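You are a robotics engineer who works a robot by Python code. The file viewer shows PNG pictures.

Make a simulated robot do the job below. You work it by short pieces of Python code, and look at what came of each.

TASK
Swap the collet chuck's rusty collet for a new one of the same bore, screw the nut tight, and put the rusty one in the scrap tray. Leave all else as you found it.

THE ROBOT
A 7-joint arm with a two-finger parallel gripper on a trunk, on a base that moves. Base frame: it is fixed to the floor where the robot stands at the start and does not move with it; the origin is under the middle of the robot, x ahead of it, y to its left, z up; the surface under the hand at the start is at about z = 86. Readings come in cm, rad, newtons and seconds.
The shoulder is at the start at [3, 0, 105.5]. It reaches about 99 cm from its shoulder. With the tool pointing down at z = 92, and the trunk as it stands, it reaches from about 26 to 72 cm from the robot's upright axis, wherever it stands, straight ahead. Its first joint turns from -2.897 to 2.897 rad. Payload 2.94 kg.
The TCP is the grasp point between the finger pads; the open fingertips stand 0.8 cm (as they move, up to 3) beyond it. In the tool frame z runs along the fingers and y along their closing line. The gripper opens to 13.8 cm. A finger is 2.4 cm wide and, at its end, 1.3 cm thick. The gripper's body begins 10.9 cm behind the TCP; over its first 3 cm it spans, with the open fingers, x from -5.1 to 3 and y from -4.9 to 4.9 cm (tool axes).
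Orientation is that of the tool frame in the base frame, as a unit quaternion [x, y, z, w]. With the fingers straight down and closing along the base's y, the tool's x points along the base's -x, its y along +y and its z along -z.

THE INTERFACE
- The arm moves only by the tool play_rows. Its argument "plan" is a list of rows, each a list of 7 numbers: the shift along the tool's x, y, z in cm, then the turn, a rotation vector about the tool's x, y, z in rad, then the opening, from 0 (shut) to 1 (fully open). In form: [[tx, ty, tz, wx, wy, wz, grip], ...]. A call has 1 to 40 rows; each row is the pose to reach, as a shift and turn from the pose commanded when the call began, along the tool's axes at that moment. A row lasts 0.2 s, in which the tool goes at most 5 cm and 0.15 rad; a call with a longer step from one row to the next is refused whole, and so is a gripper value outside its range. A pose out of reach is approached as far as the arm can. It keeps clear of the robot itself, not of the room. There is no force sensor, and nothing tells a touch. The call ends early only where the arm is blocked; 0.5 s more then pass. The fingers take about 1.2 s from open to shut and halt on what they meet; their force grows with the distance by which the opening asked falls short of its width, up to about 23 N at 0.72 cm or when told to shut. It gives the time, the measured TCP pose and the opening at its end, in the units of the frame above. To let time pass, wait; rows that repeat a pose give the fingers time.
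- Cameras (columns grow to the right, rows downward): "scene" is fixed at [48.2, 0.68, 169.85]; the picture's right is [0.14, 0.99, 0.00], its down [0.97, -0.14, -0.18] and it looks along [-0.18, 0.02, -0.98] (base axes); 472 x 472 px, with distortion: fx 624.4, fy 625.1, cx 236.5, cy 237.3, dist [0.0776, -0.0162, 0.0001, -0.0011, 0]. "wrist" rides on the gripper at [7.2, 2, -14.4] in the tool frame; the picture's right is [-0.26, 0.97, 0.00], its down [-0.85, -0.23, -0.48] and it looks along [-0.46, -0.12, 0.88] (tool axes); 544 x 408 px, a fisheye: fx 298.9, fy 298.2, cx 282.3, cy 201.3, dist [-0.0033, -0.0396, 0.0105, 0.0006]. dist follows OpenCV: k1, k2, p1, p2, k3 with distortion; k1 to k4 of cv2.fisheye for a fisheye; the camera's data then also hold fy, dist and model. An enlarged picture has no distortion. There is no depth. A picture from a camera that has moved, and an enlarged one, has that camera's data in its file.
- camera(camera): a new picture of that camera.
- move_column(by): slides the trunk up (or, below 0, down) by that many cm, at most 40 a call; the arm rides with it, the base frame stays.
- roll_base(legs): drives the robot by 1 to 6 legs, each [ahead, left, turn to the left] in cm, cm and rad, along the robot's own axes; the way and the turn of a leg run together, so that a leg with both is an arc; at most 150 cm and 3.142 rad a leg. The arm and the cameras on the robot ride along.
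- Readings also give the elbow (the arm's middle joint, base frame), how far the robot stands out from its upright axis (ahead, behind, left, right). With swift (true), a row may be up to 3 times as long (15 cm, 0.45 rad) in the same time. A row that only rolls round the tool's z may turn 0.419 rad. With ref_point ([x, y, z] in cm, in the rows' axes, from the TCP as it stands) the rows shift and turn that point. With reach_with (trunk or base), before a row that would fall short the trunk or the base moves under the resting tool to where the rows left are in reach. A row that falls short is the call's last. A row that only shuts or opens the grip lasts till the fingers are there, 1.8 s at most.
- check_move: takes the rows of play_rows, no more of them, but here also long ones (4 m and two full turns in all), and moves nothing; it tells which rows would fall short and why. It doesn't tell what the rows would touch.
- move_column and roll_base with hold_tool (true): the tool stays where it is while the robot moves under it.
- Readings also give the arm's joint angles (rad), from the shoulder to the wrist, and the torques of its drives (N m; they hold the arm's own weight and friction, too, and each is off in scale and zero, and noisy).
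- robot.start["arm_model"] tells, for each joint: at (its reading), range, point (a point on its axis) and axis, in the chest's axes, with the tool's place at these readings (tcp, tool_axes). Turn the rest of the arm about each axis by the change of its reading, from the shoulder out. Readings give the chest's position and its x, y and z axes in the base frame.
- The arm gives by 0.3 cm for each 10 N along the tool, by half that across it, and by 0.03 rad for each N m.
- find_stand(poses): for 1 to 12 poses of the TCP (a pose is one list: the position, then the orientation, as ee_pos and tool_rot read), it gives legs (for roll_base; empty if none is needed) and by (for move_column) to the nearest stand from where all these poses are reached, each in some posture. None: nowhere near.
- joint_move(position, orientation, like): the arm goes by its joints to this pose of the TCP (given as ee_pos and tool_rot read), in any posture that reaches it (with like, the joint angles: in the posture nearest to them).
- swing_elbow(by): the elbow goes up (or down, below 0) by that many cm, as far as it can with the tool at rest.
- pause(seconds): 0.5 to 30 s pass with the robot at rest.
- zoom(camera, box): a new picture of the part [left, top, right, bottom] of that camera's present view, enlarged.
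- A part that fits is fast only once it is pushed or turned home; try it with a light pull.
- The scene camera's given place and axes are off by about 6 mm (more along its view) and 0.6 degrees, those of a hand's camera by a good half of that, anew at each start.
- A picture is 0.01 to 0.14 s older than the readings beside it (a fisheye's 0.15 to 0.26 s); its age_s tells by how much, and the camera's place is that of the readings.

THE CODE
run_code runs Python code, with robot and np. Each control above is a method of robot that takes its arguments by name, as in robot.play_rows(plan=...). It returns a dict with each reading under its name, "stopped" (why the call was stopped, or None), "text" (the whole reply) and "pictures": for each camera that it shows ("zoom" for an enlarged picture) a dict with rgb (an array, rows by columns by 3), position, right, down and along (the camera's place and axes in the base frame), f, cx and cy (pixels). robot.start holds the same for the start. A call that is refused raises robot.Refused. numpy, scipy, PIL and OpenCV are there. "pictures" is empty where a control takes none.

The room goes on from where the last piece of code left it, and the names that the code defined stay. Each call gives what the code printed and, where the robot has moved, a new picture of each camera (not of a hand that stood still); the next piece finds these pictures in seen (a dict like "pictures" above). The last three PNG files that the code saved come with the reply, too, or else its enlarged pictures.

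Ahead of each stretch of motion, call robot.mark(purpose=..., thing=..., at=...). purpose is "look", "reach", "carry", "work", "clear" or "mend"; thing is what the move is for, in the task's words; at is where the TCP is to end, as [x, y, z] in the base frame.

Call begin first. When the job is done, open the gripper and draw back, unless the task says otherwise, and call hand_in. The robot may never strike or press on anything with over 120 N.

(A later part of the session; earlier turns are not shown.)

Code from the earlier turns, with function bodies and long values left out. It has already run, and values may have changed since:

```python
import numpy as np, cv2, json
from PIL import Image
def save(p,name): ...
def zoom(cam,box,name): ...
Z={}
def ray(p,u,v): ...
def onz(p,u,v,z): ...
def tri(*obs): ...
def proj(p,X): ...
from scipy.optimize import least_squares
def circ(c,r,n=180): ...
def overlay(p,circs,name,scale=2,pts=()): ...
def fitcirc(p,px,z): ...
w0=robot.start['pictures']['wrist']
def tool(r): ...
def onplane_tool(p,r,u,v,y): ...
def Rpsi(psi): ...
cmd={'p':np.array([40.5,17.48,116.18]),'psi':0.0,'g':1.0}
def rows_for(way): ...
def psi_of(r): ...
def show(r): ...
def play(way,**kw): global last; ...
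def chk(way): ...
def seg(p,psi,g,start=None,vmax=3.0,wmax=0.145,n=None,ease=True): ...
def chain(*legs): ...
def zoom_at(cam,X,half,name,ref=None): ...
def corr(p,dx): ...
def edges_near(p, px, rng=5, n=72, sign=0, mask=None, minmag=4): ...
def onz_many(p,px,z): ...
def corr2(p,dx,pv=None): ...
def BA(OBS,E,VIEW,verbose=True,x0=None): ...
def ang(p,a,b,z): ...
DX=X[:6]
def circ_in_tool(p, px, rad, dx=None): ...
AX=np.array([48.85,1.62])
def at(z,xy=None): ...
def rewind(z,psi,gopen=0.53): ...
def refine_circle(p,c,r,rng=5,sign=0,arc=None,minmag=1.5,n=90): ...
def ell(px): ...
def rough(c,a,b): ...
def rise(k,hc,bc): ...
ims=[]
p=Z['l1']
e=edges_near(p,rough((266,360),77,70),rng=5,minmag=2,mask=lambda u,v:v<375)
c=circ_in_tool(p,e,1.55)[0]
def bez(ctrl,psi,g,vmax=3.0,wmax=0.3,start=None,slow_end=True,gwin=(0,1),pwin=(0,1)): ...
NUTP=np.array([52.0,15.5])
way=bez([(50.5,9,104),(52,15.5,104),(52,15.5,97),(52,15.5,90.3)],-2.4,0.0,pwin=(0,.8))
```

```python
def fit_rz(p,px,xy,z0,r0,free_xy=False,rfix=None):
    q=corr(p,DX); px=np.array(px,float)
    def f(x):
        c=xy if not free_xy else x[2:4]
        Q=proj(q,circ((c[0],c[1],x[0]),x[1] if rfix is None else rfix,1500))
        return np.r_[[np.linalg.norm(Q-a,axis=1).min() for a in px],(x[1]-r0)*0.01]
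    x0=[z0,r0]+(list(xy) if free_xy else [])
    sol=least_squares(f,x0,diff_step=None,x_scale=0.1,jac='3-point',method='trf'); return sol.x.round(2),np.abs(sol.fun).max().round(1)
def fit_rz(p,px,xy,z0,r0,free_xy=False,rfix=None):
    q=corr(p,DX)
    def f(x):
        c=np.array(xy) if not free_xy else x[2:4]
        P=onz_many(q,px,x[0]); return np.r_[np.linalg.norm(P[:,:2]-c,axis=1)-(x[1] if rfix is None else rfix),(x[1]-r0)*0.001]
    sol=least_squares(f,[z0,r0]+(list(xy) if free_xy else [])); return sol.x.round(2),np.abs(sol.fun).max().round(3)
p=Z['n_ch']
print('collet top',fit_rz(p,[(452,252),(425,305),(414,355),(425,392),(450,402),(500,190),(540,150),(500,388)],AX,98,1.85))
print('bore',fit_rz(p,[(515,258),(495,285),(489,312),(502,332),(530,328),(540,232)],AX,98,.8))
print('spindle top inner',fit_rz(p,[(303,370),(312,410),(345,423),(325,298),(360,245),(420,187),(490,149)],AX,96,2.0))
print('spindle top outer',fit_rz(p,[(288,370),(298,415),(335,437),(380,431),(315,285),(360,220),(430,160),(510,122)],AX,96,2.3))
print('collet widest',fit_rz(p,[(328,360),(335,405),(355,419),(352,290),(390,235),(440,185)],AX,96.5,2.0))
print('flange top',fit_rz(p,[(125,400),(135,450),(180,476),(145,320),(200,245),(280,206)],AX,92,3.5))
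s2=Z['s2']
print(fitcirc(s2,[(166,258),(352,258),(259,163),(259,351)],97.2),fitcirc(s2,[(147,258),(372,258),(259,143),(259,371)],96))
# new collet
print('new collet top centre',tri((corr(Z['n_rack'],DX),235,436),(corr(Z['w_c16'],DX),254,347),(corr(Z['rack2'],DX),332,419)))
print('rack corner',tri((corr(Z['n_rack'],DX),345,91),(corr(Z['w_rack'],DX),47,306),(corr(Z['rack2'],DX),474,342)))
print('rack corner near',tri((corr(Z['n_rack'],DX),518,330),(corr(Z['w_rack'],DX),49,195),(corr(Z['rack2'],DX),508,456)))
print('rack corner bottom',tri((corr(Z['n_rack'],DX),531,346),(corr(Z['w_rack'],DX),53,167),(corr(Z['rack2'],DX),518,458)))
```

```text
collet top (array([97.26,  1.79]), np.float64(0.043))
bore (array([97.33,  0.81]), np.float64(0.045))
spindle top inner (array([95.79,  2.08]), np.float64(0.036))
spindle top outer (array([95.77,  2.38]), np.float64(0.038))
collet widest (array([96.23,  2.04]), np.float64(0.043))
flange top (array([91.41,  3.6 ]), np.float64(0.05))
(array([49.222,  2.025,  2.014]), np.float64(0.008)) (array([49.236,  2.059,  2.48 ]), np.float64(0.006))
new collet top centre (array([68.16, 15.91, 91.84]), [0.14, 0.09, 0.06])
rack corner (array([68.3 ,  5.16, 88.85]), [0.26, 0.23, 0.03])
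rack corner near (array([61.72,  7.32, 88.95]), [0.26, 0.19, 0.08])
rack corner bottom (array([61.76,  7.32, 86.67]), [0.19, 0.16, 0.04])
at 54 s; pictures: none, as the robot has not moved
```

```python
def ray_tool(p,u,v):
    q=corr(p,DX);t,R=p['tool'];o,d=ray(q,u,v);return R.T@(o-t),R.T@d
def on_x(p,u,v,x):
    o,d=ray_tool(p,u,v);return (o+d*(x-o[0])/d[0]).round(2)
def on_y(p,u,v,y):
    o,d=ray_tool(p,u,v);return (o+d*(y-o[1])/d[1]).round(2)
print('gap 8.6', on_x(Z['fl'],305,71,1.2),on_x(Z['fl'],366,215,-1.2),on_x(Z['fr'],80,92,1.2),on_x(Z['fr'],103,230,-1.2),'|',on_y(Z['fl'],305,71,-4.3),on_y(Z['fl'],366,215,-4.3))
Z['ft']=zoom('wrist',[205,125,365,245],'z1.png');Z['ft']['tool']=tool(last)
Z['ftr']=zoom('wrist',[305,130,365,190],'z2.png');Z['ftr']['tool']=tool(last)
Z['ftl']=zoom('wrist',[190,155,250,215],'z3.png');Z['ftl']['tool']=tool(last)
print('open', on_x(w0,164,200,1.2),on_x(w0,178,229,-1.2),on_x(w0,396,141,1.2),on_x(w0,399,180,-1.2))
print('open', on_x(Z['w_ch'],156,320,1.2),on_x(Z['w_ch'],215,435,-1.2),on_y(Z['w_ch'],156,320,-6.9),on_y(Z['w_ch'],215,435,-6.9))
```

```text
gap 8.6 [ 1.2  -4.13  1.56] [-1.2  -4.22  1.77] [1.2  4.23 1.57] [-1.2   4.25  1.83] | [ 1.05 -4.3   2.  ] [-1.3  -4.3   1.98]
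open [ 1.2  -6.72 -0.21] [-1.2  -7.15  0.46] [ 1.2   6.45 -0.08] [-1.2   6.43  0.09]
open [ 1.2  -6.78 -0.14] [-1.2  -6.96  0.1 ] [ 1.12 -6.9   0.06] [-1.14 -6.9   0.  ]
at 54 s; pictures: z1.png, z2.png, z3.png
```

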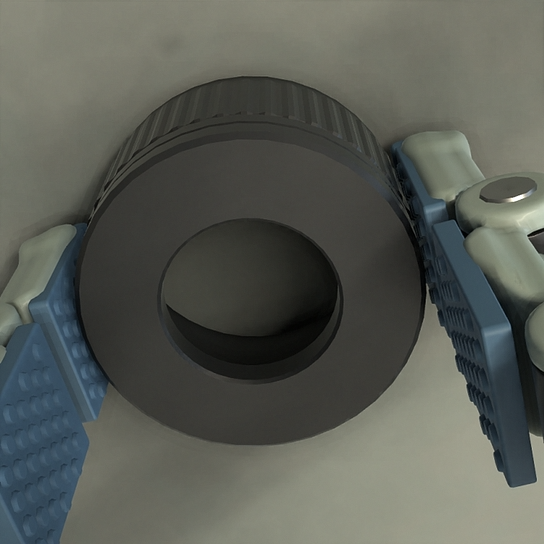

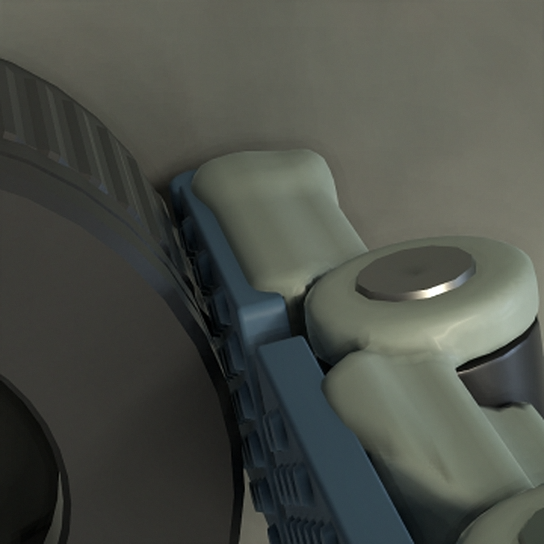

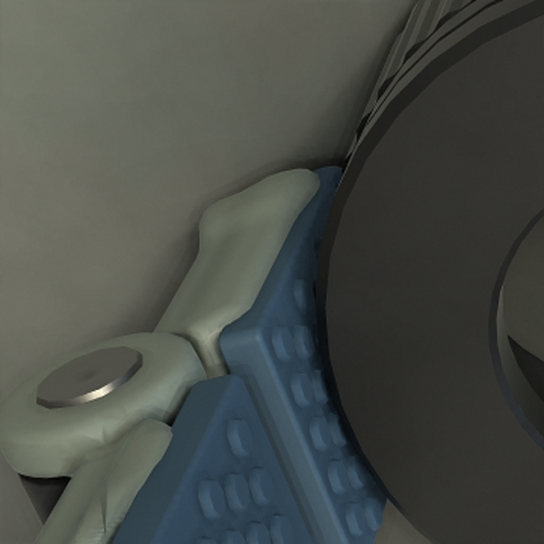

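```python
print('tips',on_x(Z['ftr'],173,178,1.15),on_x(Z['ftl'],339,168,1.15),on_y(Z['ftr'],173,178,2.95),on_y(Z['ftl'],339,168,-2.95))
p=Z['ft'];t,R=p['tool']
top=[(77,285),(250,445),(425,300),(130,400),(370,405)]
hole=[(158,298),(343,298),(250,384),(250,216),(185,358),(315,358)]
for rad in (2.85,2.9,2.95): print(rad,circ_in_tool(p,np.array(top),rad))
for rad in (1.55,1.6): print(rad,circ_in_tool(p,np.array(hole),rad))
bot=[(250,76),(200,84),(300,84),(150,112),(350,112),(120,148),(383,147)]
for rad in (2.9,2.95,3.0): print('bot',rad,circ_in_tool(p,np.array(bot),rad))
c=circ_in_tool(p,np.array(top),2.9)[0]
print(fit_rz(p,bot,c[:2],86,3.0,rfix=2.98), t)
```

```text
tips [1.15 2.6  2.21] [ 1.15 -3.18  2.2 ] [-1.24  2.95  9.24] [ 1.41 -2.95  1.42]
2.85 (array([52.26, 15.45, 89.84]), array([-0.02, -0.29, -0.29]), np.float64(0.007))
2.9 (array([52.19, 15.56, 89.59]), array([-0.14, -0.33, -0.04]), np.float64(0.007))
2.95 (array([52.13, 15.67, 89.34]), array([-0.26, -0.36,  0.21]), np.float64(0.007))
1.55 (array([52.21, 15.58, 89.59]), array([-0.15, -0.35, -0.04]), np.float64(0.012))
1.6 (array([52.09, 15.78, 89.13]), array([-0.37, -0.42,  0.42]), np.float64(0.013))
bot 2.9 (array([52.3 , 15.45, 86.68]), array([ 0.02, -0.31,  2.87]), np.float64(0.008))
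bot 2.95 (array([52.24, 15.55, 86.38]), array([-0.1 , -0.35,  3.17]), np.float64(0.008))
bot 3.0 (array([52.17, 15.66, 86.08]), array([-0.22, -0.38,  3.47]), np.float64(0.008))
(array([86.4,  3. ]), np.float64(0.042)) [52.08 15.22 89.55]
at 54 s; pictures: none, as the robot has not moved
```

```python
DX=DX.copy(); DX[2]=0.3
NUT_TCP=dict(p=cmd['p'].copy(),psi=cmd['psi'])
robot.mark(purpose='clear',thing='nut',at=[52,15.5,94])
r=play([(cmd['p'].copy(),cmd['psi'],0.55)])
Z['o1'],Z['o1f']=zoom_at('wrist',at(88,NUTP),90,'z1.png')
robot.mark(purpose='reach',thing='rusty collet',at=[48.85,1.62,99.05])
way=bez([(52,15.5,99),(52,15.5,104),(50,7,104.5),(48.85,1.62,104),(48.85,1.62,101.5)],-1.7,0.40,gwin=(.35,.9),pwin=(.2,.9))
print(np.array([w[0] for w in way]).round(1).tolist())
r=play(way+[way[-1]])
Z['p1'],Z['p1f']=zoom_at('wrist',at(97),65,'z2.png')
```

```text
t 54.5 stop None pos [52.1, 15.45, 89.28] psi -2.403 tilt [-0.0011  0.0026] gap 7.61 | cmd [52.   15.5  89.45] -2.4 
  q [-0.016, 0.565, 0.387, 1.676, -0.25, 0.949, -1.906] tau [-0.26, -14.85, 1.27, -6.59, -0.15, 0.07, -0.01] chest [-0.01, -0.04, 105.42]
[[52.0, 15.5, 90.7], [52.0, 15.5, 92.9], [51.9, 15.3, 95.6], [51.8, 14.6, 98.3], [51.5, 13.3, 100.7], [51.0, 11.2, 102.4], [50.4, 8.7, 103.3], [49.8, 6.0, 103.6], [49.2, 3.3, 103.2], [48.9, 1.9, 102.3], [48.8, 1.6, 101.5]]
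t 57.3 stop None pos [49.05, 1.52, 101.42] psi -1.702 tilt [-0.007  -0.0019] gap 5.55 | cmd [ 48.85   1.62 101.5 ] -1.7 
  q [0.173, 0.269, 0.248, 1.717, -0.072, 1.169, -1.606] tau [-0.42, -11.34, 0.67, -7.81, -0.15, 0.18, 0.0] chest [0.01, -0.04, 105.43]
at 57 s; pictures: scene, wrist, z1.png, z2.png
```

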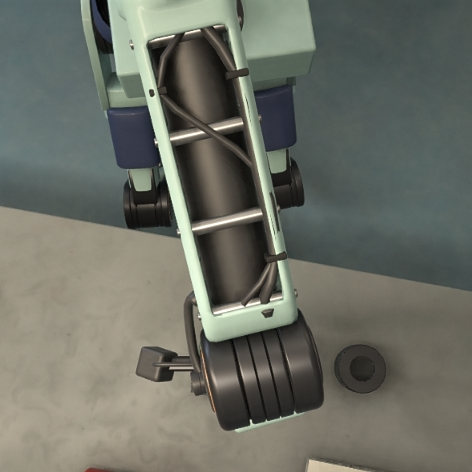

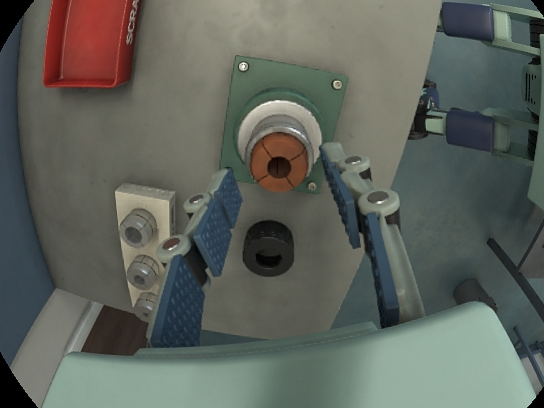

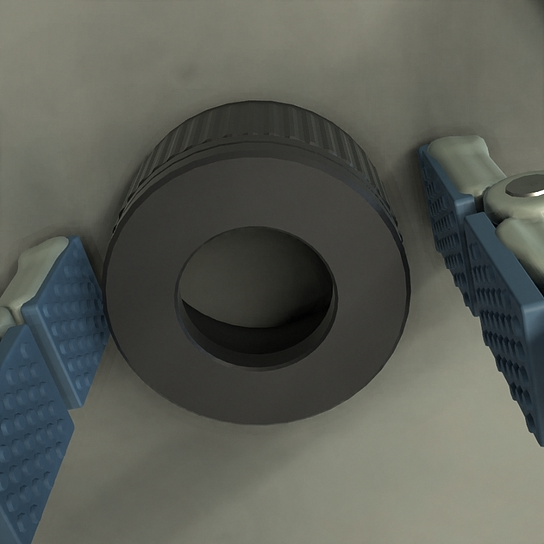

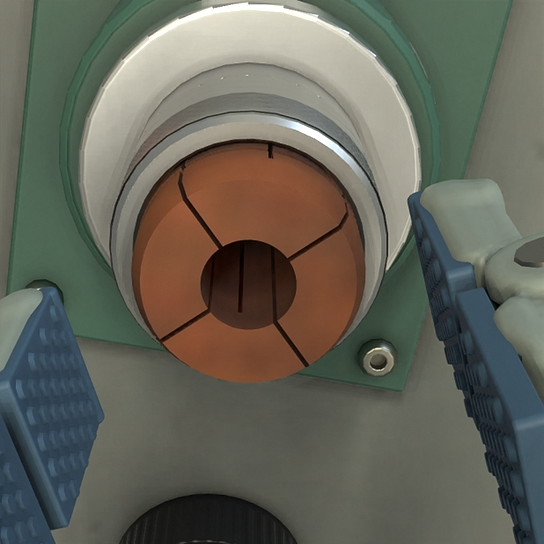

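```python
p=Z['p1'];t,R=p['tool']
eb=edges_near(p,rough((248.5,284),48,45),rng=4,minmag=2)
print('bore',circ_in_tool(p,eb,0.8))
topf=[(140,285),(248,383),(357,290),(162,342),(306,366),(184,203),(346,222)]
for rad in (1.8,1.85): print('top',rad,circ_in_tool(p,np.array(topf),rad))
sp=[(110,250),(388,245),(250,111),(160,145),(345,150),(125,195),(375,195)]
for rad in (2.45,2.5): print('spindle outer',rad,circ_in_tool(p,np.array(sp),rad))
print('tips',on_x(p,409,196,1.15),on_x(p,57,288,1.15),on_x(p,104,415,-1.15),on_y(p,57,288,-2.78),on_y(p,104,415,-2.78))
Z['p_tray']=zoom('wrist',[35,0,155,120],'z1.png');Z['p_tray']['tool']=tool(last)
Z['p_rack']=zoom('wrist',[100,215,190,305],'z2.png');Z['p_rack']['tool']=tool(last)
Z['p_nut']=zoom('wrist',[228,208,308,288],'z3.png');Z['p_nut']['tool']=tool(last)
```

```text
bore (array([49.24,  1.68, 97.28]), array([-0.13, -0.24,  4.14]), np.float64(0.003))
top 1.8 (array([49.22,  1.65, 97.36]), array([-0.11, -0.21,  4.05]), np.float64(0.031))
top 1.85 (array([49.25,  1.85, 96.85]), array([-0.31, -0.27,  4.56]), np.float64(0.031))
spindle outer 2.45 (array([49.22,  1.65, 95.79]), array([-0.11, -0.22,  5.63]), np.float64(0.025))
spindle outer 2.5 (array([49.24,  1.8 , 95.38]), array([-0.25, -0.27,  6.03]), np.float64(0.025))
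tips [1.15 2.61 2.72] [ 1.15 -2.9   2.67] [-1.15 -2.93  2.7 ] [ 1.3  -2.78  2.24] [-0.9  -2.78  2.18]
at 57 s; pictures: z1.png, z2.png, z3.png
```

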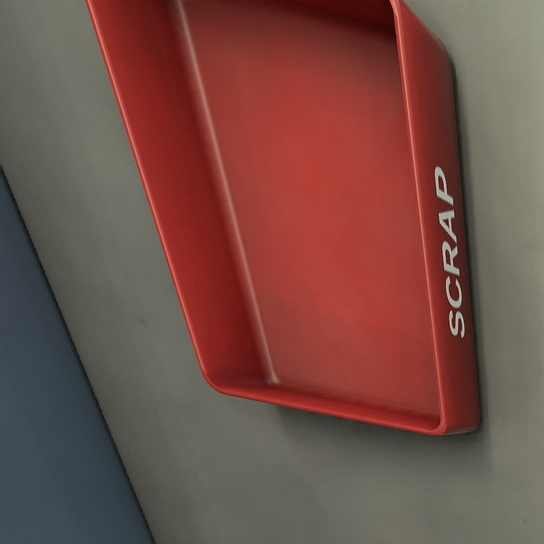

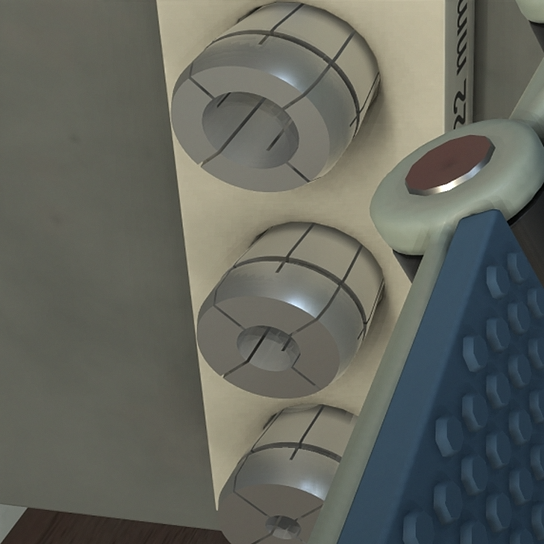

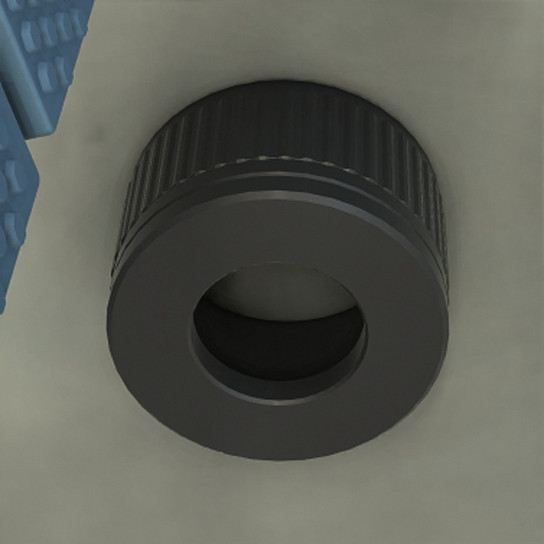

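```python
DX[1]+=0.15
cz=lambda k:corr(Z[k],DX)
print('tray near-left',tri((cz('p_tray'),443,434),(cz('w_tray'),384,183),(cz('tray2'),45,218)))
print('tray far-left',tri((cz('p_tray'),213,388),(cz('w_tray'),394,315)))
zr=tri((cz('p_tray'),443,434),(cz('w_tray'),384,183),(cz('tray2'),45,218))[0][2]
print('tray right',onz(cz('tray2'),268,342,zr).round(1),onz(cz('tray2'),449,78,zr).round(1))
print('new collet',tri((cz('n_rack'),235,436),(cz('w_c16'),254,347),(cz('p_rack'),268,348)))
r=play(seg((48.9,1.7,99.15),-1.7,0.37,n=3)+[((48.9,1.7,99.15),-1.7,0.37),((48.9,1.7,99.15),-1.7,0.0)])
Z['q1'],Z['q1f']=zoom_at('wrist',at(97),65,'z2.png')
```

```text
tray near-left (array([63.52, -6.29, 89.94]), [0.17, 0.54, 0.64])
tray far-left (array([73.59, -9.48, 89.73]), [0.05, 0.05])
tray right [ 58.4 -20.2  89.9] [ 68.3 -23.4  89.9]
new collet (array([68.47, 16.02, 91.18]), [0.18, 0.08, 0.1])
t 58.9 stop None pos [48.96, 1.59, 99.07] psi -1.702 tilt [-0.0026 -0.003 ] gap 3.89 | cmd [48.9   1.7  99.15] -1.7 
  q [0.169, 0.288, 0.246, 1.761, -0.079, 1.103, -1.599] tau [-0.23, -12.35, 0.36, -7.07, -0.13, -0.08, -0.01] chest [-0.0, -0.04, 105.43]
at 59 s; pictures: scene, wrist, z2.png
```

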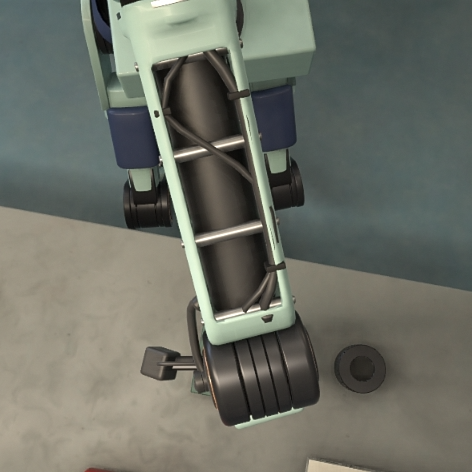

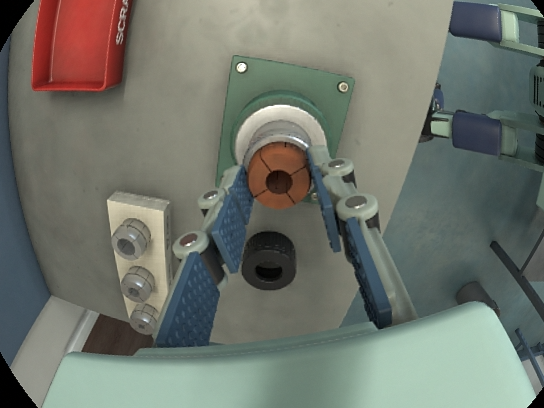

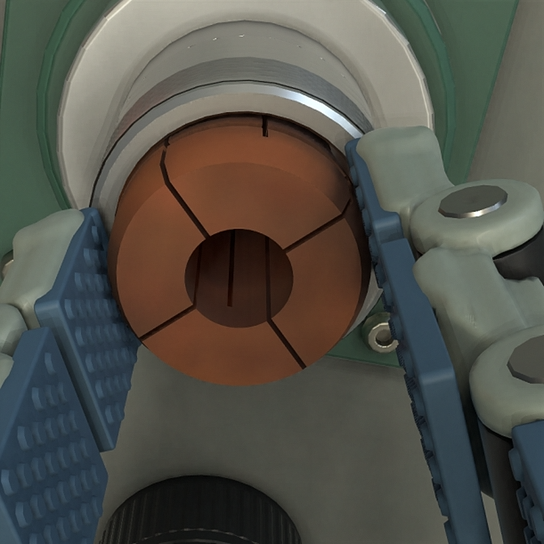

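```python
p=Z['q1']; eb=edges_near(p,rough((239,278),54,49),rng=4,minmag=2); SEAT=circ_in_tool(p,eb,0.8); print('seated bore',SEAT)
robot.mark(purpose='carry',thing='rusty collet',at=[65.5,-14,92.9])
P=lambda z:(48.9,1.7,z)
r=play([(P(z),-1.7,0.0) for z in (99.5,100.2,101.3,102.6,103.7,104.2)])
Z['r1'],Z['r1f']=zoom_at('wrist',at(99),75,'z2.png')
```

```text
seated bore (array([49.17,  1.6 , 97.22]), array([ 0.01, -0.22,  1.85]), np.float64(0.003))
t 60.4 stop None pos [49.0, 1.62, 104.1] psi -1.702 tilt [-0.0026 -0.003 ] gap 3.89 | cmd [ 48.9   1.7 104.2] -1.7 
  q [0.175, 0.244, 0.25, 1.67, -0.065, 1.237, -1.611] tau [-0.59, -12.47, 0.44, -8.61, -0.05, 0.04, -0.01] chest [0.01, -0.04, 105.43]
at 60 s; pictures: scene, wrist, z2.png
```

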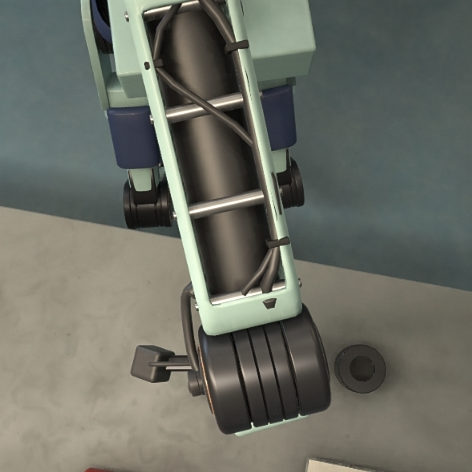

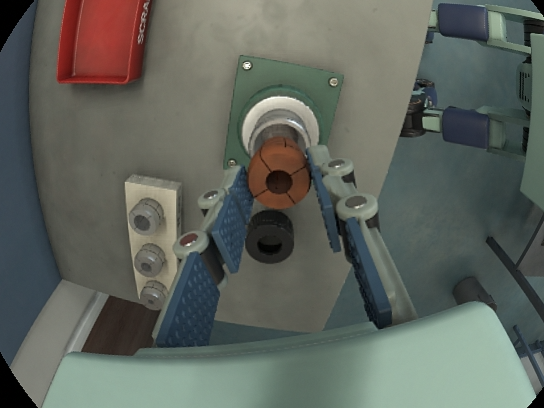

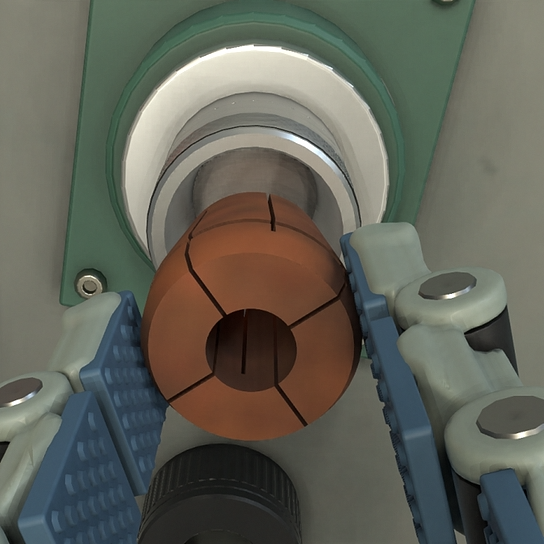

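```python
p=Z['r1']; eb=edges_near(p,rough((251.5,350),46,42),rng=4,minmag=2); cb=circ_in_tool(p,eb,0.8); print('bore',cb)
for rb in (1.5,1.6,1.7): print(rb,fit_rz(p,[(255,192),(225,197),(290,202)],cb[0][:2],98,rb,rfix=rb))
for rad in (2.45,2.5): print('spindle',circ_in_tool(p,np.array([(147,230),(361,228),(255,126),(180,158),(330,155)],float),rad))
print('mouth',circ_in_tool(p,np.array([(165,230),(346,225),(255,147),(195,170),(315,168)],float),2.05))
way=bez([(55,-3.5,106),(65.3,-14.2,104),(65.3,-14.2,99),(65.3,-14.2,93.4)],-1.4,0.0,pwin=(0,.8))
print(np.array([w[0] for w in way]).round(1).tolist()); chk(way)
```

```text
bore (array([ 49.08,   1.75, 102.25]), array([-0.12, -0.1 ,  1.85]), np.float64(0.004))
1.5 (array([97.54,  1.5 ]), np.float64(0.005))
1.6 (array([97.92,  1.6 ]), np.float64(0.004))
1.7 (array([98.3,  1.7]), np.float64(0.011))
spindle (array([49.04,  1.68, 96.05]), array([-0.07, -0.07,  8.05]), np.float64(0.019))
spindle (array([49.06,  1.82, 95.59]), array([-0.22, -0.11,  8.51]), np.float64(0.019))
mouth (array([49.  ,  1.65, 96.42]), array([-0.05, -0.03,  7.68]), np.float64(0.004))
[[49.9, 0.9, 104.4], [51.6, -0.7, 104.7], [53.7, -2.6, 104.8], [55.7, -4.6, 104.6], [57.8, -6.6, 104.3], [59.8, -8.6, 103.6], [61.7, -10.5, 102.6], [63.4, -12.2, 101.1], [64.7, -13.5, 98.9], [65.2, -14.1, 96.1], [65.3, -14.2, 94.3], [65.3, -14.2, 93.4]]
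every row is in reach
at 60 s; pictures: scene, wrist
```

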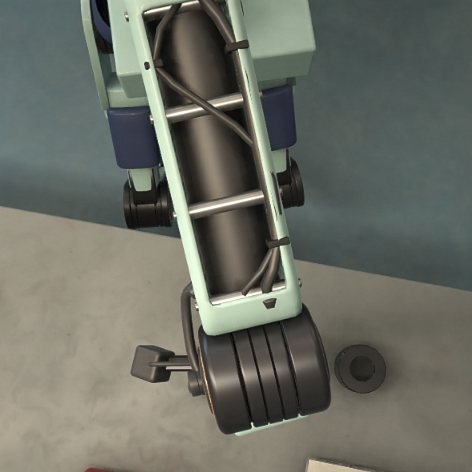

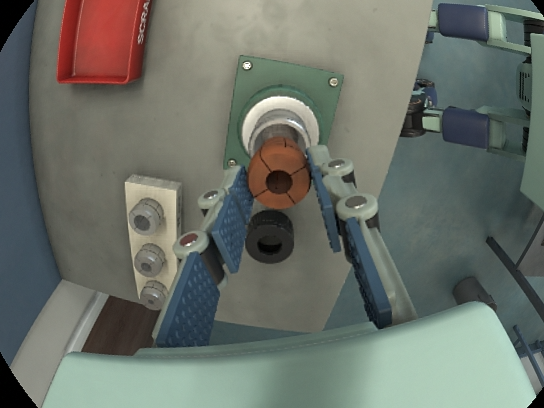

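```python
way=bez([(55,-3.5,106),(65.4,-14.4,104),(65.4,-14.4,99),(65.4,-14.4,92.75)],-1.4,0.0,pwin=(0,.8))
r=play(way)
Z['t1'],Z['t1f']=zoom_at('wrist',(65.4,-14.4,88),110,'z2.png')
```

```text
t 63.2 stop None pos [65.5, -14.55, 92.53] psi -1.402 tilt [0. 0.] gap 3.89 | cmd [ 65.4  -14.4   92.75] -1.4 
  q [0.288, 0.862, 0.126, 0.995, -0.099, 1.288, -1.58] tau [-0.39, -20.26, 0.4, -9.02, -0.06, 0.14, -0.01] chest [0.03, -0.05, 105.43]
at 63 s; pictures: scene, wrist, z2.png
```

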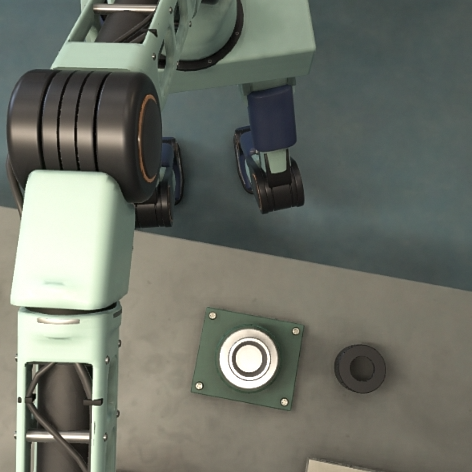

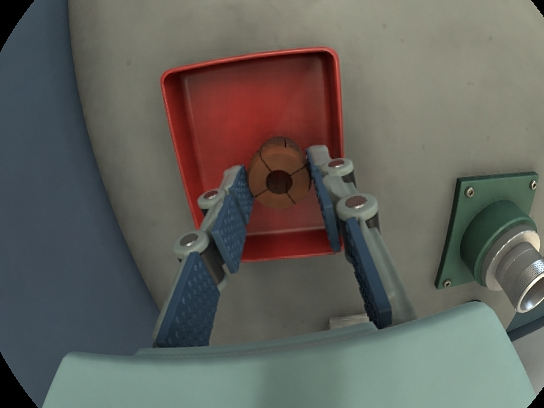

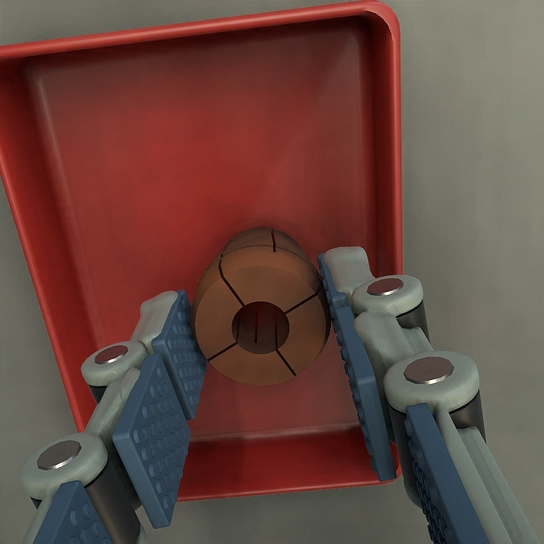

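```python
r=play([((65.4,-14.4,92.45),-1.4,0.0)])
Z['s3'],_=zoom_at('scene',at(96),40,'z1.png')
Z['t_ch']=zoom('wrist',[430,165,544,320],'z2.png');Z['t_ch']['tool']=tool(last)
```

```text
t 63.6 stop None pos [65.51, -14.56, 92.5] psi -1.402 tilt [ 0.0013 -0.0015] gap 3.89 | cmd [ 65.4  -14.4   92.45] -1.4 
  q [0.288, 0.866, 0.126, 0.993, -0.099, 1.288, -1.58] tau [-0.37, -18.03, 0.25, -7.53, -0.18, -0.02, -0.03] chest [-0.01, -0.03, 105.44]
at 64 s; pictures: scene, wrist, z1.png, z2.png
```

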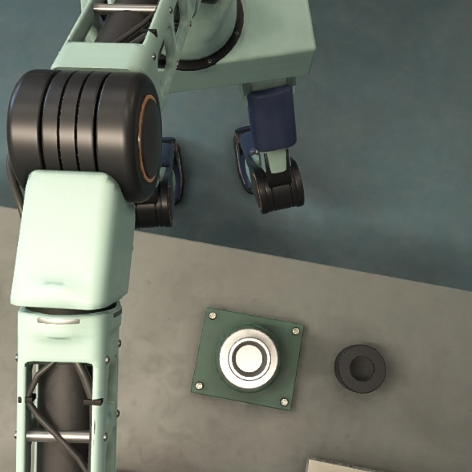

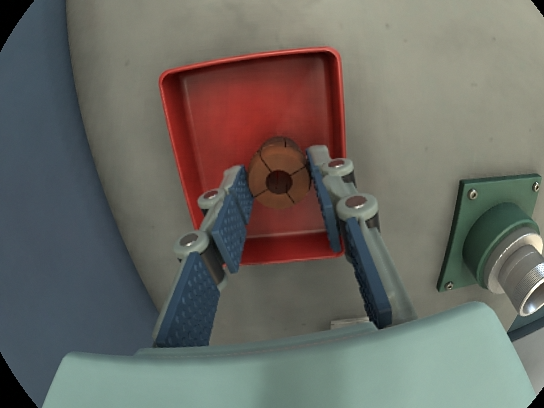

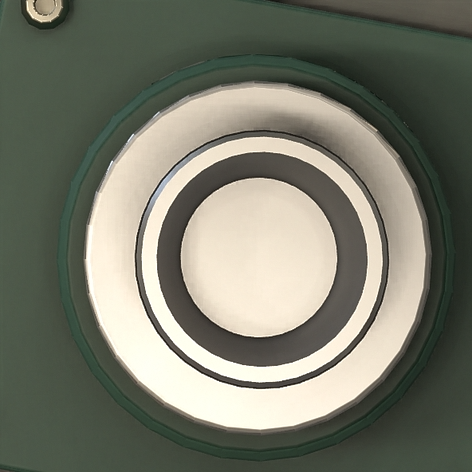

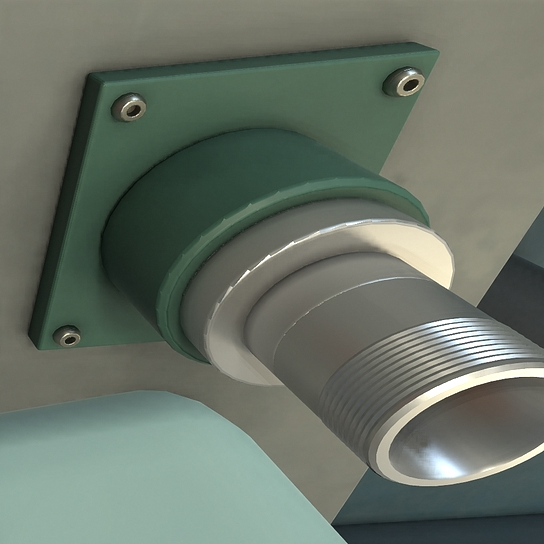

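```python
robot.mark(purpose='clear',thing='rusty collet',at=[65.4,-14.4,96])
r=play([(cmd['p'].copy(),cmd['psi'],0.38)])
robot.mark(purpose='reach',thing='new 16 mm collet',at=[68.4,16,93.2])
way=bez([(65.4,-14.4,99.5),(65.4,-12,99),(66.5,2,98),(68.3,16,99),(68.3,16,95.8)],-1.245,0.40,vmax=3.5)
print(np.array([w[0] for w in way]).round(1).tolist())
c=robot.check_move(plan=rows_for(way)); print(c['text'])
if 'every row' in c['text']:
    r=play(way+[way[-1]])
    Z['u1'],Z['u1f']=zoom_at('wrist',(68.4,16,91),70,'z2.png')
```

```text
t 64.2 stop None pos [65.45, -14.52, 92.4] psi -1.402 tilt [0. 0.] gap 5.24 | cmd [ 65.4  -14.4   92.45] -1.4 
  q [0.288, 0.867, 0.124, 0.995, -0.099, 1.285, -1.58] tau [0.38, -19.29, 0.1, -7.09, -0.06, -0.11, -0.02] chest [-0.01, -0.04, 105.43]
[[65.4, -14.3, 94.0], [65.4, -13.4, 96.5], [65.6, -10.4, 98.0], [65.9, -7.0, 98.4], [66.2, -3.6, 98.5], [66.5, -0.2, 98.4], [66.9, 3.3, 98.3], [67.2, 6.7, 98.2], [67.6, 10.1, 97.9], [68.0, 13.4, 97.4], [68.2, 15.5, 96.6], [68.3, 16.0, 95.8]]
every row is in reach
t 67.3 stop None pos [68.31, 16.06, 95.79] psi -1.244 tilt [-0.0051  0.0037] gap 5.4 | cmd [68.3 16.  95.8] -1.245 
  q [-0.197, 1.0, 0.129, 0.646, -0.105, 1.503, -0.97] tau [0.2, -20.72, 0.57, -7.47, 0.05, -0.05, -0.03] chest [-0.0, -0.04, 105.43]
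at 67 s; pictures: scene, wrist, z2.png
```

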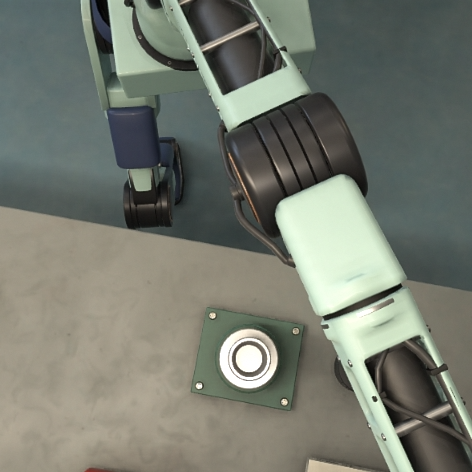

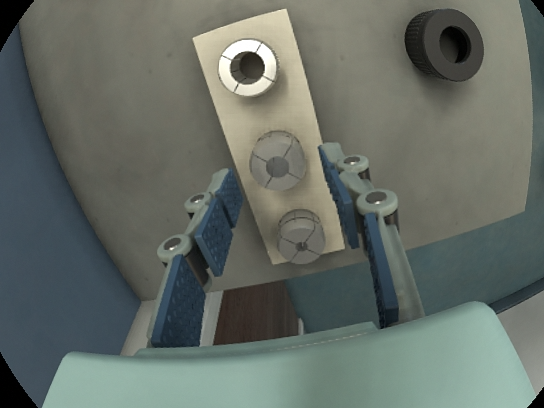

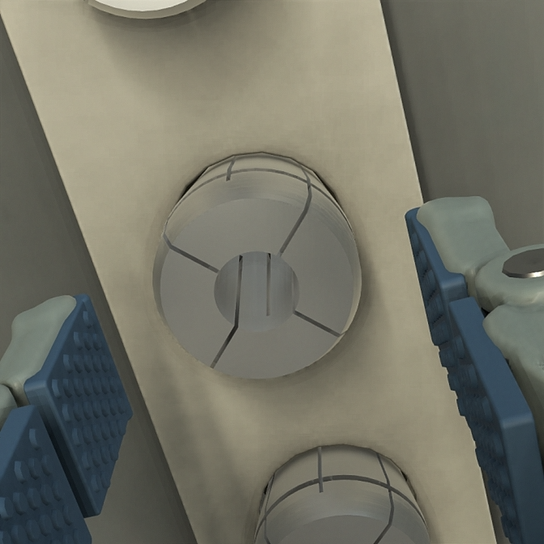

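```python
Z['u2'],_=zoom_at('wrist',(68.4,16,91.3),38,'z1.png')
p=Z['u1']
eb=edges_near(p,rough((256.5,291),42,40),rng=4,minmag=0.8); print(len(eb),circ_in_tool(p,eb,0.8))
et=edges_near(p,rough((257,290),97,90),rng=5,minmag=1.5,mask=lambda u,v:v>310)
topf=np.r_[et,[(250,199),(200,214),(315,217)]]
print(circ_in_tool(p,topf,1.81))
c=circ_in_tool(p,eb,0.8)[0]
overlay(corr(p,DX),[(c,.8),(c,1.81),(c-[0,0,.45],2.03),(c-[0,0,1.3],2.03)],'z2.png')
# ratio bore/face for the rusty one
q=Z['r1'];cb=circ_in_tool(q,edges_near(q,rough((251.5,350),46,42),rng=4,minmag=2),0.8)[0]
print('rusty face radius',fitcirc(corr(q,DX),[(149,352),(250,440),(356,352),(168,403),(306,425),(250,254)],cb[2]), 'new face radius',fitcirc(corr(p,DX),topf,c[2]))
```

```text
71 (array([68.7 , 16.16, 90.98]), array([-0.21, -0.36,  4.81]), np.float64(0.008))
(array([68.64, 16.09, 91.21]), array([-0.12, -0.33,  4.58]), np.float64(0.032))
rusty face radius (array([49.068,  1.762,  1.8  ]), np.float64(0.032)) new face radius (array([68.7  , 16.168,  1.833]), np.float64(0.096))
at 67 s; pictures: z1.png, z2.png
```

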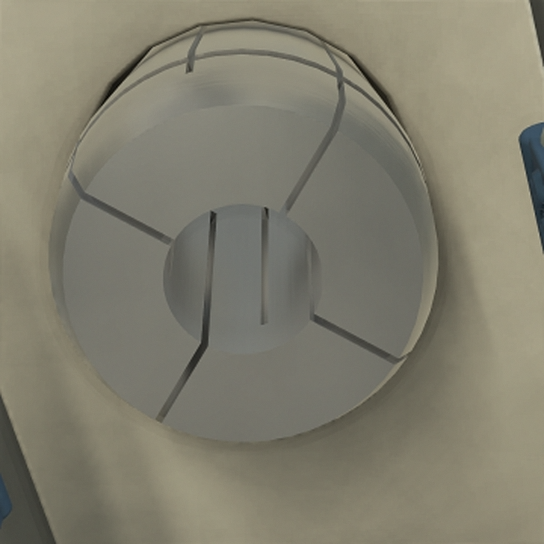

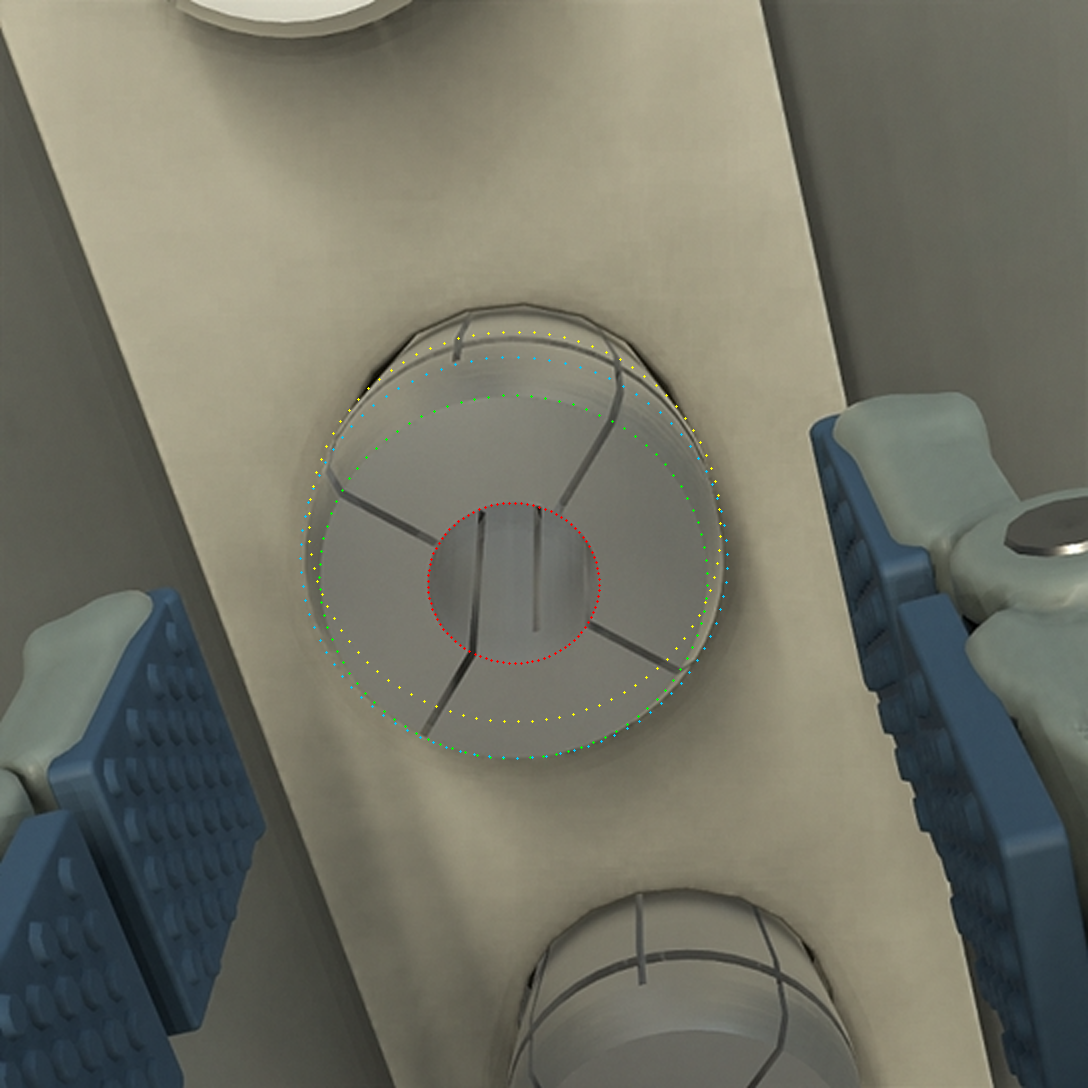

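```python
G=(68.58,16.03)
r=play(seg(at(93.0,G),-1.245,0.38,n=3)+[(at(93.0,G),-1.245,0.38),(at(93.0,G),-1.245,0.0)])
Z['v1'],Z['v1f']=zoom_at('wrist',(68.6,16,91),65,'z2.png')
p=Z['v1']
u,v=proj(corr(p,DX),p['tool'][0]+p['tool'][1]@np.array([-0.05,-0.1,1.85]))[0]; print(u,v)
eb=edges_near(p,rough((u,v),53,48),rng=7,minmag=0.8); print(len(eb),circ_in_tool(p,eb,0.8))
way=[(at(z,G),-1.245,0.0) for z in (93.4,94.3,95.5)]
way+=bez([(68.3,15.9,99.5),(63,12,104),(54,5.5,106.5),(48.9,1.7,106),(48.9,1.7,103.5)],-1.7,0.0,start=way[-1])
print(np.array([w[0] for w in way]).round(1).tolist())
c=robot.check_move(plan=rows_for(way)); print(c['text'])
```

```text
t 69.0 stop None pos [68.56, 16.03, 92.98] psi -1.244 tilt [-0.0012  0.0016] gap 3.82 | cmd [68.58 16.03 93.  ] -1.245 
  q [-0.195, 1.019, 0.127, 0.691, -0.108, 1.436, -0.967] tau [0.42, -20.23, 0.28, -7.5, -0.09, -0.09, -0.03] chest [-0.0, -0.04, 105.43]
260.3721227378673 275.9220398783717
57 (array([68.98, 16.47, 90.14]), array([-0.55, -0.26,  2.84]), np.float64(0.039))
[[68.6, 16.0, 93.4], [68.6, 16.0, 94.3], [68.6, 16.0, 95.5], [68.3, 15.9, 96.7], [67.3, 15.1, 98.6], [65.5, 13.9, 100.3], [63.6, 12.4, 101.8], [61.5, 10.9, 102.9], [59.4, 9.4, 103.8], [57.2, 7.8, 104.5], [54.9, 6.1, 105.0], [52.7, 4.5, 105.3], [50.4, 2.8, 105.1], [49.1, 1.9, 104.3], [48.9, 1.7, 103.5]]
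every row is in reach
at 69 s; pictures: scene, wrist, z2.png
```

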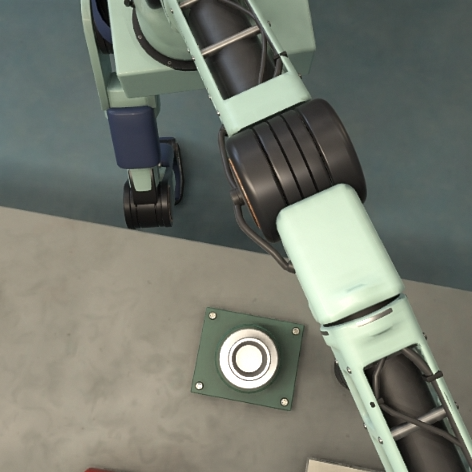

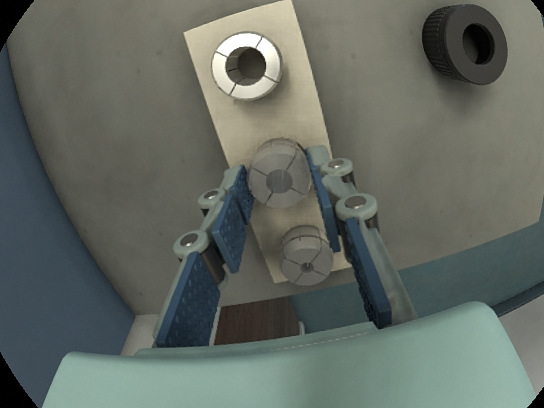

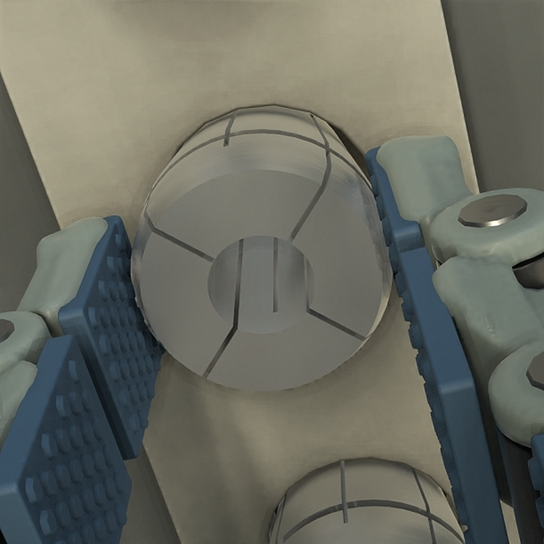

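```python
eb=edges_near(p,rough((261,285),53,49),rng=3,minmag=0.6); print(len(eb),circ_in_tool(p,eb,0.8))
robot.mark(purpose='carry',thing='new 16 mm collet',at=[48.9,1.7,99.15])
r=play(way+[way[-1]])
Z['w1'],Z['w1f']=zoom_at('wrist',at(98.5),65,'z2.png')
```

```text
70 (array([68.8 , 16.25, 90.92]), array([-0.29, -0.16,  2.06]), np.float64(0.006))
t 72.5 stop None pos [48.84, 1.72, 103.39] psi -1.701 tilt [-0.0002  0.0028] gap 3.82 | cmd [ 48.9   1.7 103.5] -1.7 
  q [0.136, 0.244, 0.204, 1.686, -0.049, 1.215, -1.623] tau [-0.29, -12.94, 0.59, -8.47, -0.07, 0.1, -0.06] chest [0.01, -0.04, 105.43]
at 72 s; pictures: scene, wrist, z2.png
```

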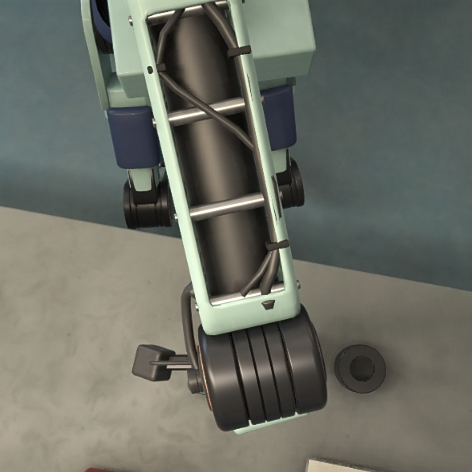

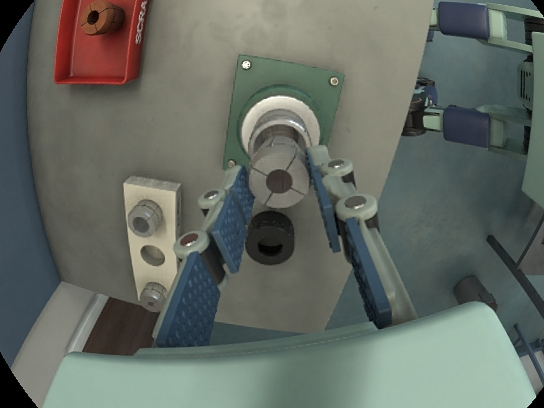

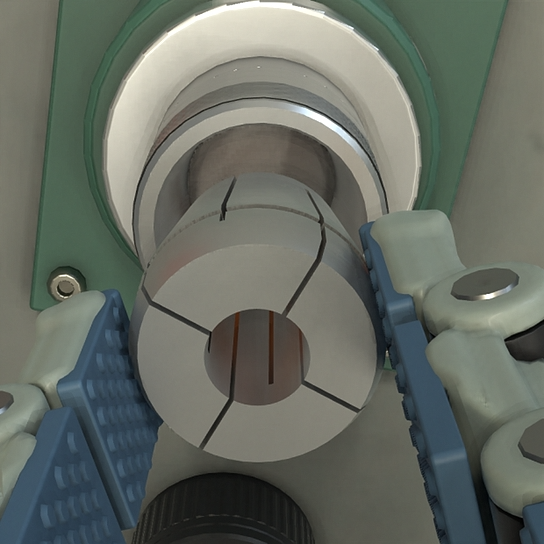

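```python
p=Z['w1']
eb=edges_near(p,rough((258,357),53,48),rng=3,minmag=0.6); cb=circ_in_tool(p,eb,0.8); print('bore',cb)
print('bottom',circ_in_tool(p,np.array([(262,172),(235,176),(300,181),(215,185),(285,175)],float),1.53))
sp=np.array([(133,215),(388,205),(262,96),(175,130),(345,126),(146,168),(375,165)],float)
cs=circ_in_tool(p,sp,2.48); print('spindle',cs)
print('mouth',circ_in_tool(p,np.array([(155,218),(369,210),(262,123),(190,150),(335,148)],float),2.08))
d=cs[0][:2]-cb[0][:2]; print('offset',d)
```

```text
bore (array([ 48.94,   1.82, 101.42]), array([-0.08, -0.11,  1.97]), np.float64(0.005))
bottom (array([48.88,  1.68, 97.33]), array([ 0.06, -0.03,  6.06]), np.float64(0.002))
spindle (array([48.9 ,  1.73, 95.51]), array([ 0.02, -0.06,  7.88]), np.float64(0.011))
mouth (array([48.88,  1.75, 95.76]), array([-0.01, -0.04,  7.63]), np.float64(0.009))
offset [-0.04 -0.09]
at 72 s; pictures: none, as the robot has not moved
```

```python
I=(48.9,1.66)
r=play([(at(z,I),-1.7,0.0) for z in (103.0,102.0,101.0,100.2,99.6,99.25,99.0)])
Z['x1'],Z['x1f']=zoom_at('wrist',at(97),65,'z2.png')
```

```text
t 74.0 stop None pos [48.9, 1.52, 99.23] psi -1.701 tilt [0.0013 0.0015] gap 3.82 | cmd [48.9   1.66 99.  ] -1.7 
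  q [0.134, 0.283, 0.201, 1.761, -0.059, 1.103, -1.614] tau [0.16, -9.69, 0.16, -6.49, -0.19, -0.61, 0.06] chest [-0.04, -0.04, 105.44]
at 74 s; pictures: scene, wrist, z2.png
```

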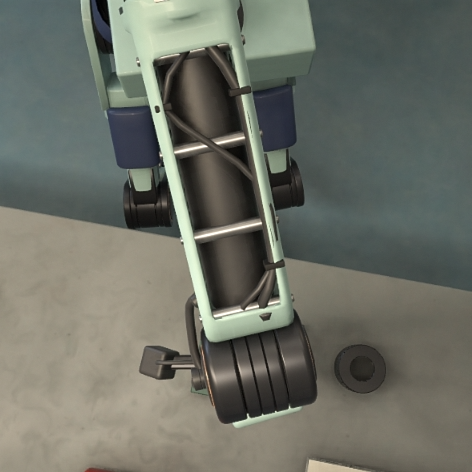

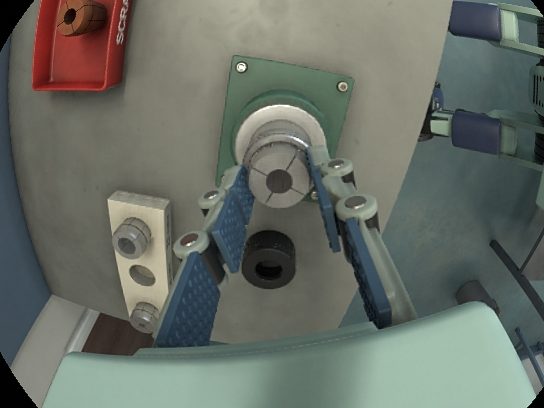

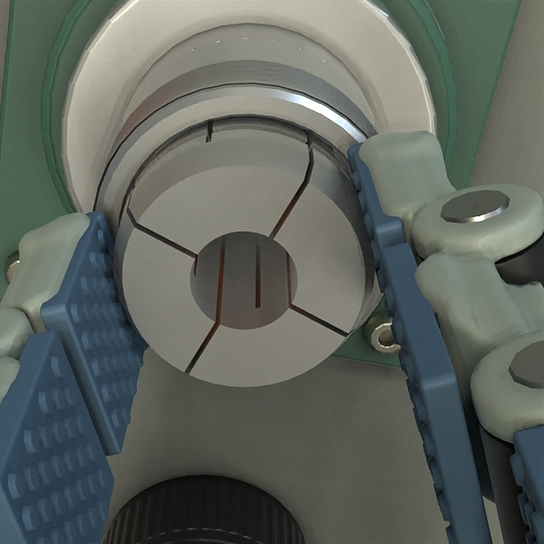

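```python
p=Z['o1']; print('nut after release',circ_in_tool(p,np.array([(105,290),(258,425),(411,285),(160,390),(360,385)],float),2.9))
p=Z['p_nut']; print('nut from chuck',circ_in_tool(p,np.array([(107,325),(278,461),(449,325),(160,420),(400,418)],float),2.9))
Z['x_nut']=zoom('wrist',[228,218,308,298],'z3.png');Z['x_nut']['tool']=tool(last)
robot.mark(purpose='clear',thing='new 16 mm collet',at=[48.9,1.66,102])
r=play([(cmd['p'].copy(),cmd['psi'],0.42)])
Z['x2'],_=zoom_at('wrist',at(97),65,'z1.png')
robot.mark(purpose='reach',thing='nut',at=[52.1,15.55,89.65])
N=(52.08,15.55)
way=bez([(48.9,1.66,105),(49.5,4,104.5),(52.08,15.55,105),(52.08,15.55,97),(52.08,15.55,89.65)],-2.4,0.57,gwin=(.1,.6),pwin=(.1,.7))
print(np.array([w[0] for w in way]).round(1).tolist())
r=play(way+[way[-1]])
Z['y1'],Z['y1f']=zoom_at('wrist',at(88,NUTP),90,'z2.png')
```

```text
nut after release (array([52.16, 15.45, 89.41]), array([ 0.05, -0.04, -0.13]), np.float64(0.027))
nut from chuck (array([52.24, 15.19, 89.62]), array([-13.15,  -5.04,  11.75]), np.float64(0.019))
t 74.6 stop None pos [48.96, 1.52, 98.82] psi -1.701 tilt [0.0013 0.0015] gap 5.79 | cmd [48.9   1.66 99.  ] -1.7 
  q [0.134, 0.286, 0.201, 1.766, -0.061, 1.094, -1.614] tau [0.01, -11.94, 0.58, -6.76, 0.06, -0.11, -0.04] chest [-0.01, -0.04, 105.42]
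[[48.9, 1.7, 100.3], [49.1, 2.5, 102.5], [49.7, 5.1, 103.6], [50.3, 7.9, 103.4], [50.9, 10.5, 102.3], [51.5, 12.8, 100.5], [51.8, 14.3, 98.1], [52.0, 15.2, 95.3], [52.1, 15.5, 92.4], [52.1, 15.5, 90.5], [52.1, 15.6, 89.6]]
t 77.2 stop None pos [52.22, 15.52, 89.57] psi -2.401 tilt [-0.0011  0.0026] gap 7.88 | cmd [52.08 15.55 89.65] -2.4 
  q [-0.044, 0.559, 0.353, 1.67, -0.225, 0.951, -1.922] tau [-0.1, -14.85, 1.12, -6.43, -0.02, -0.01, -0.04] chest [-0.0, -0.04, 105.43]
at 77 s; pictures: scene, wrist, z3.png, z1.png, z2.png
```

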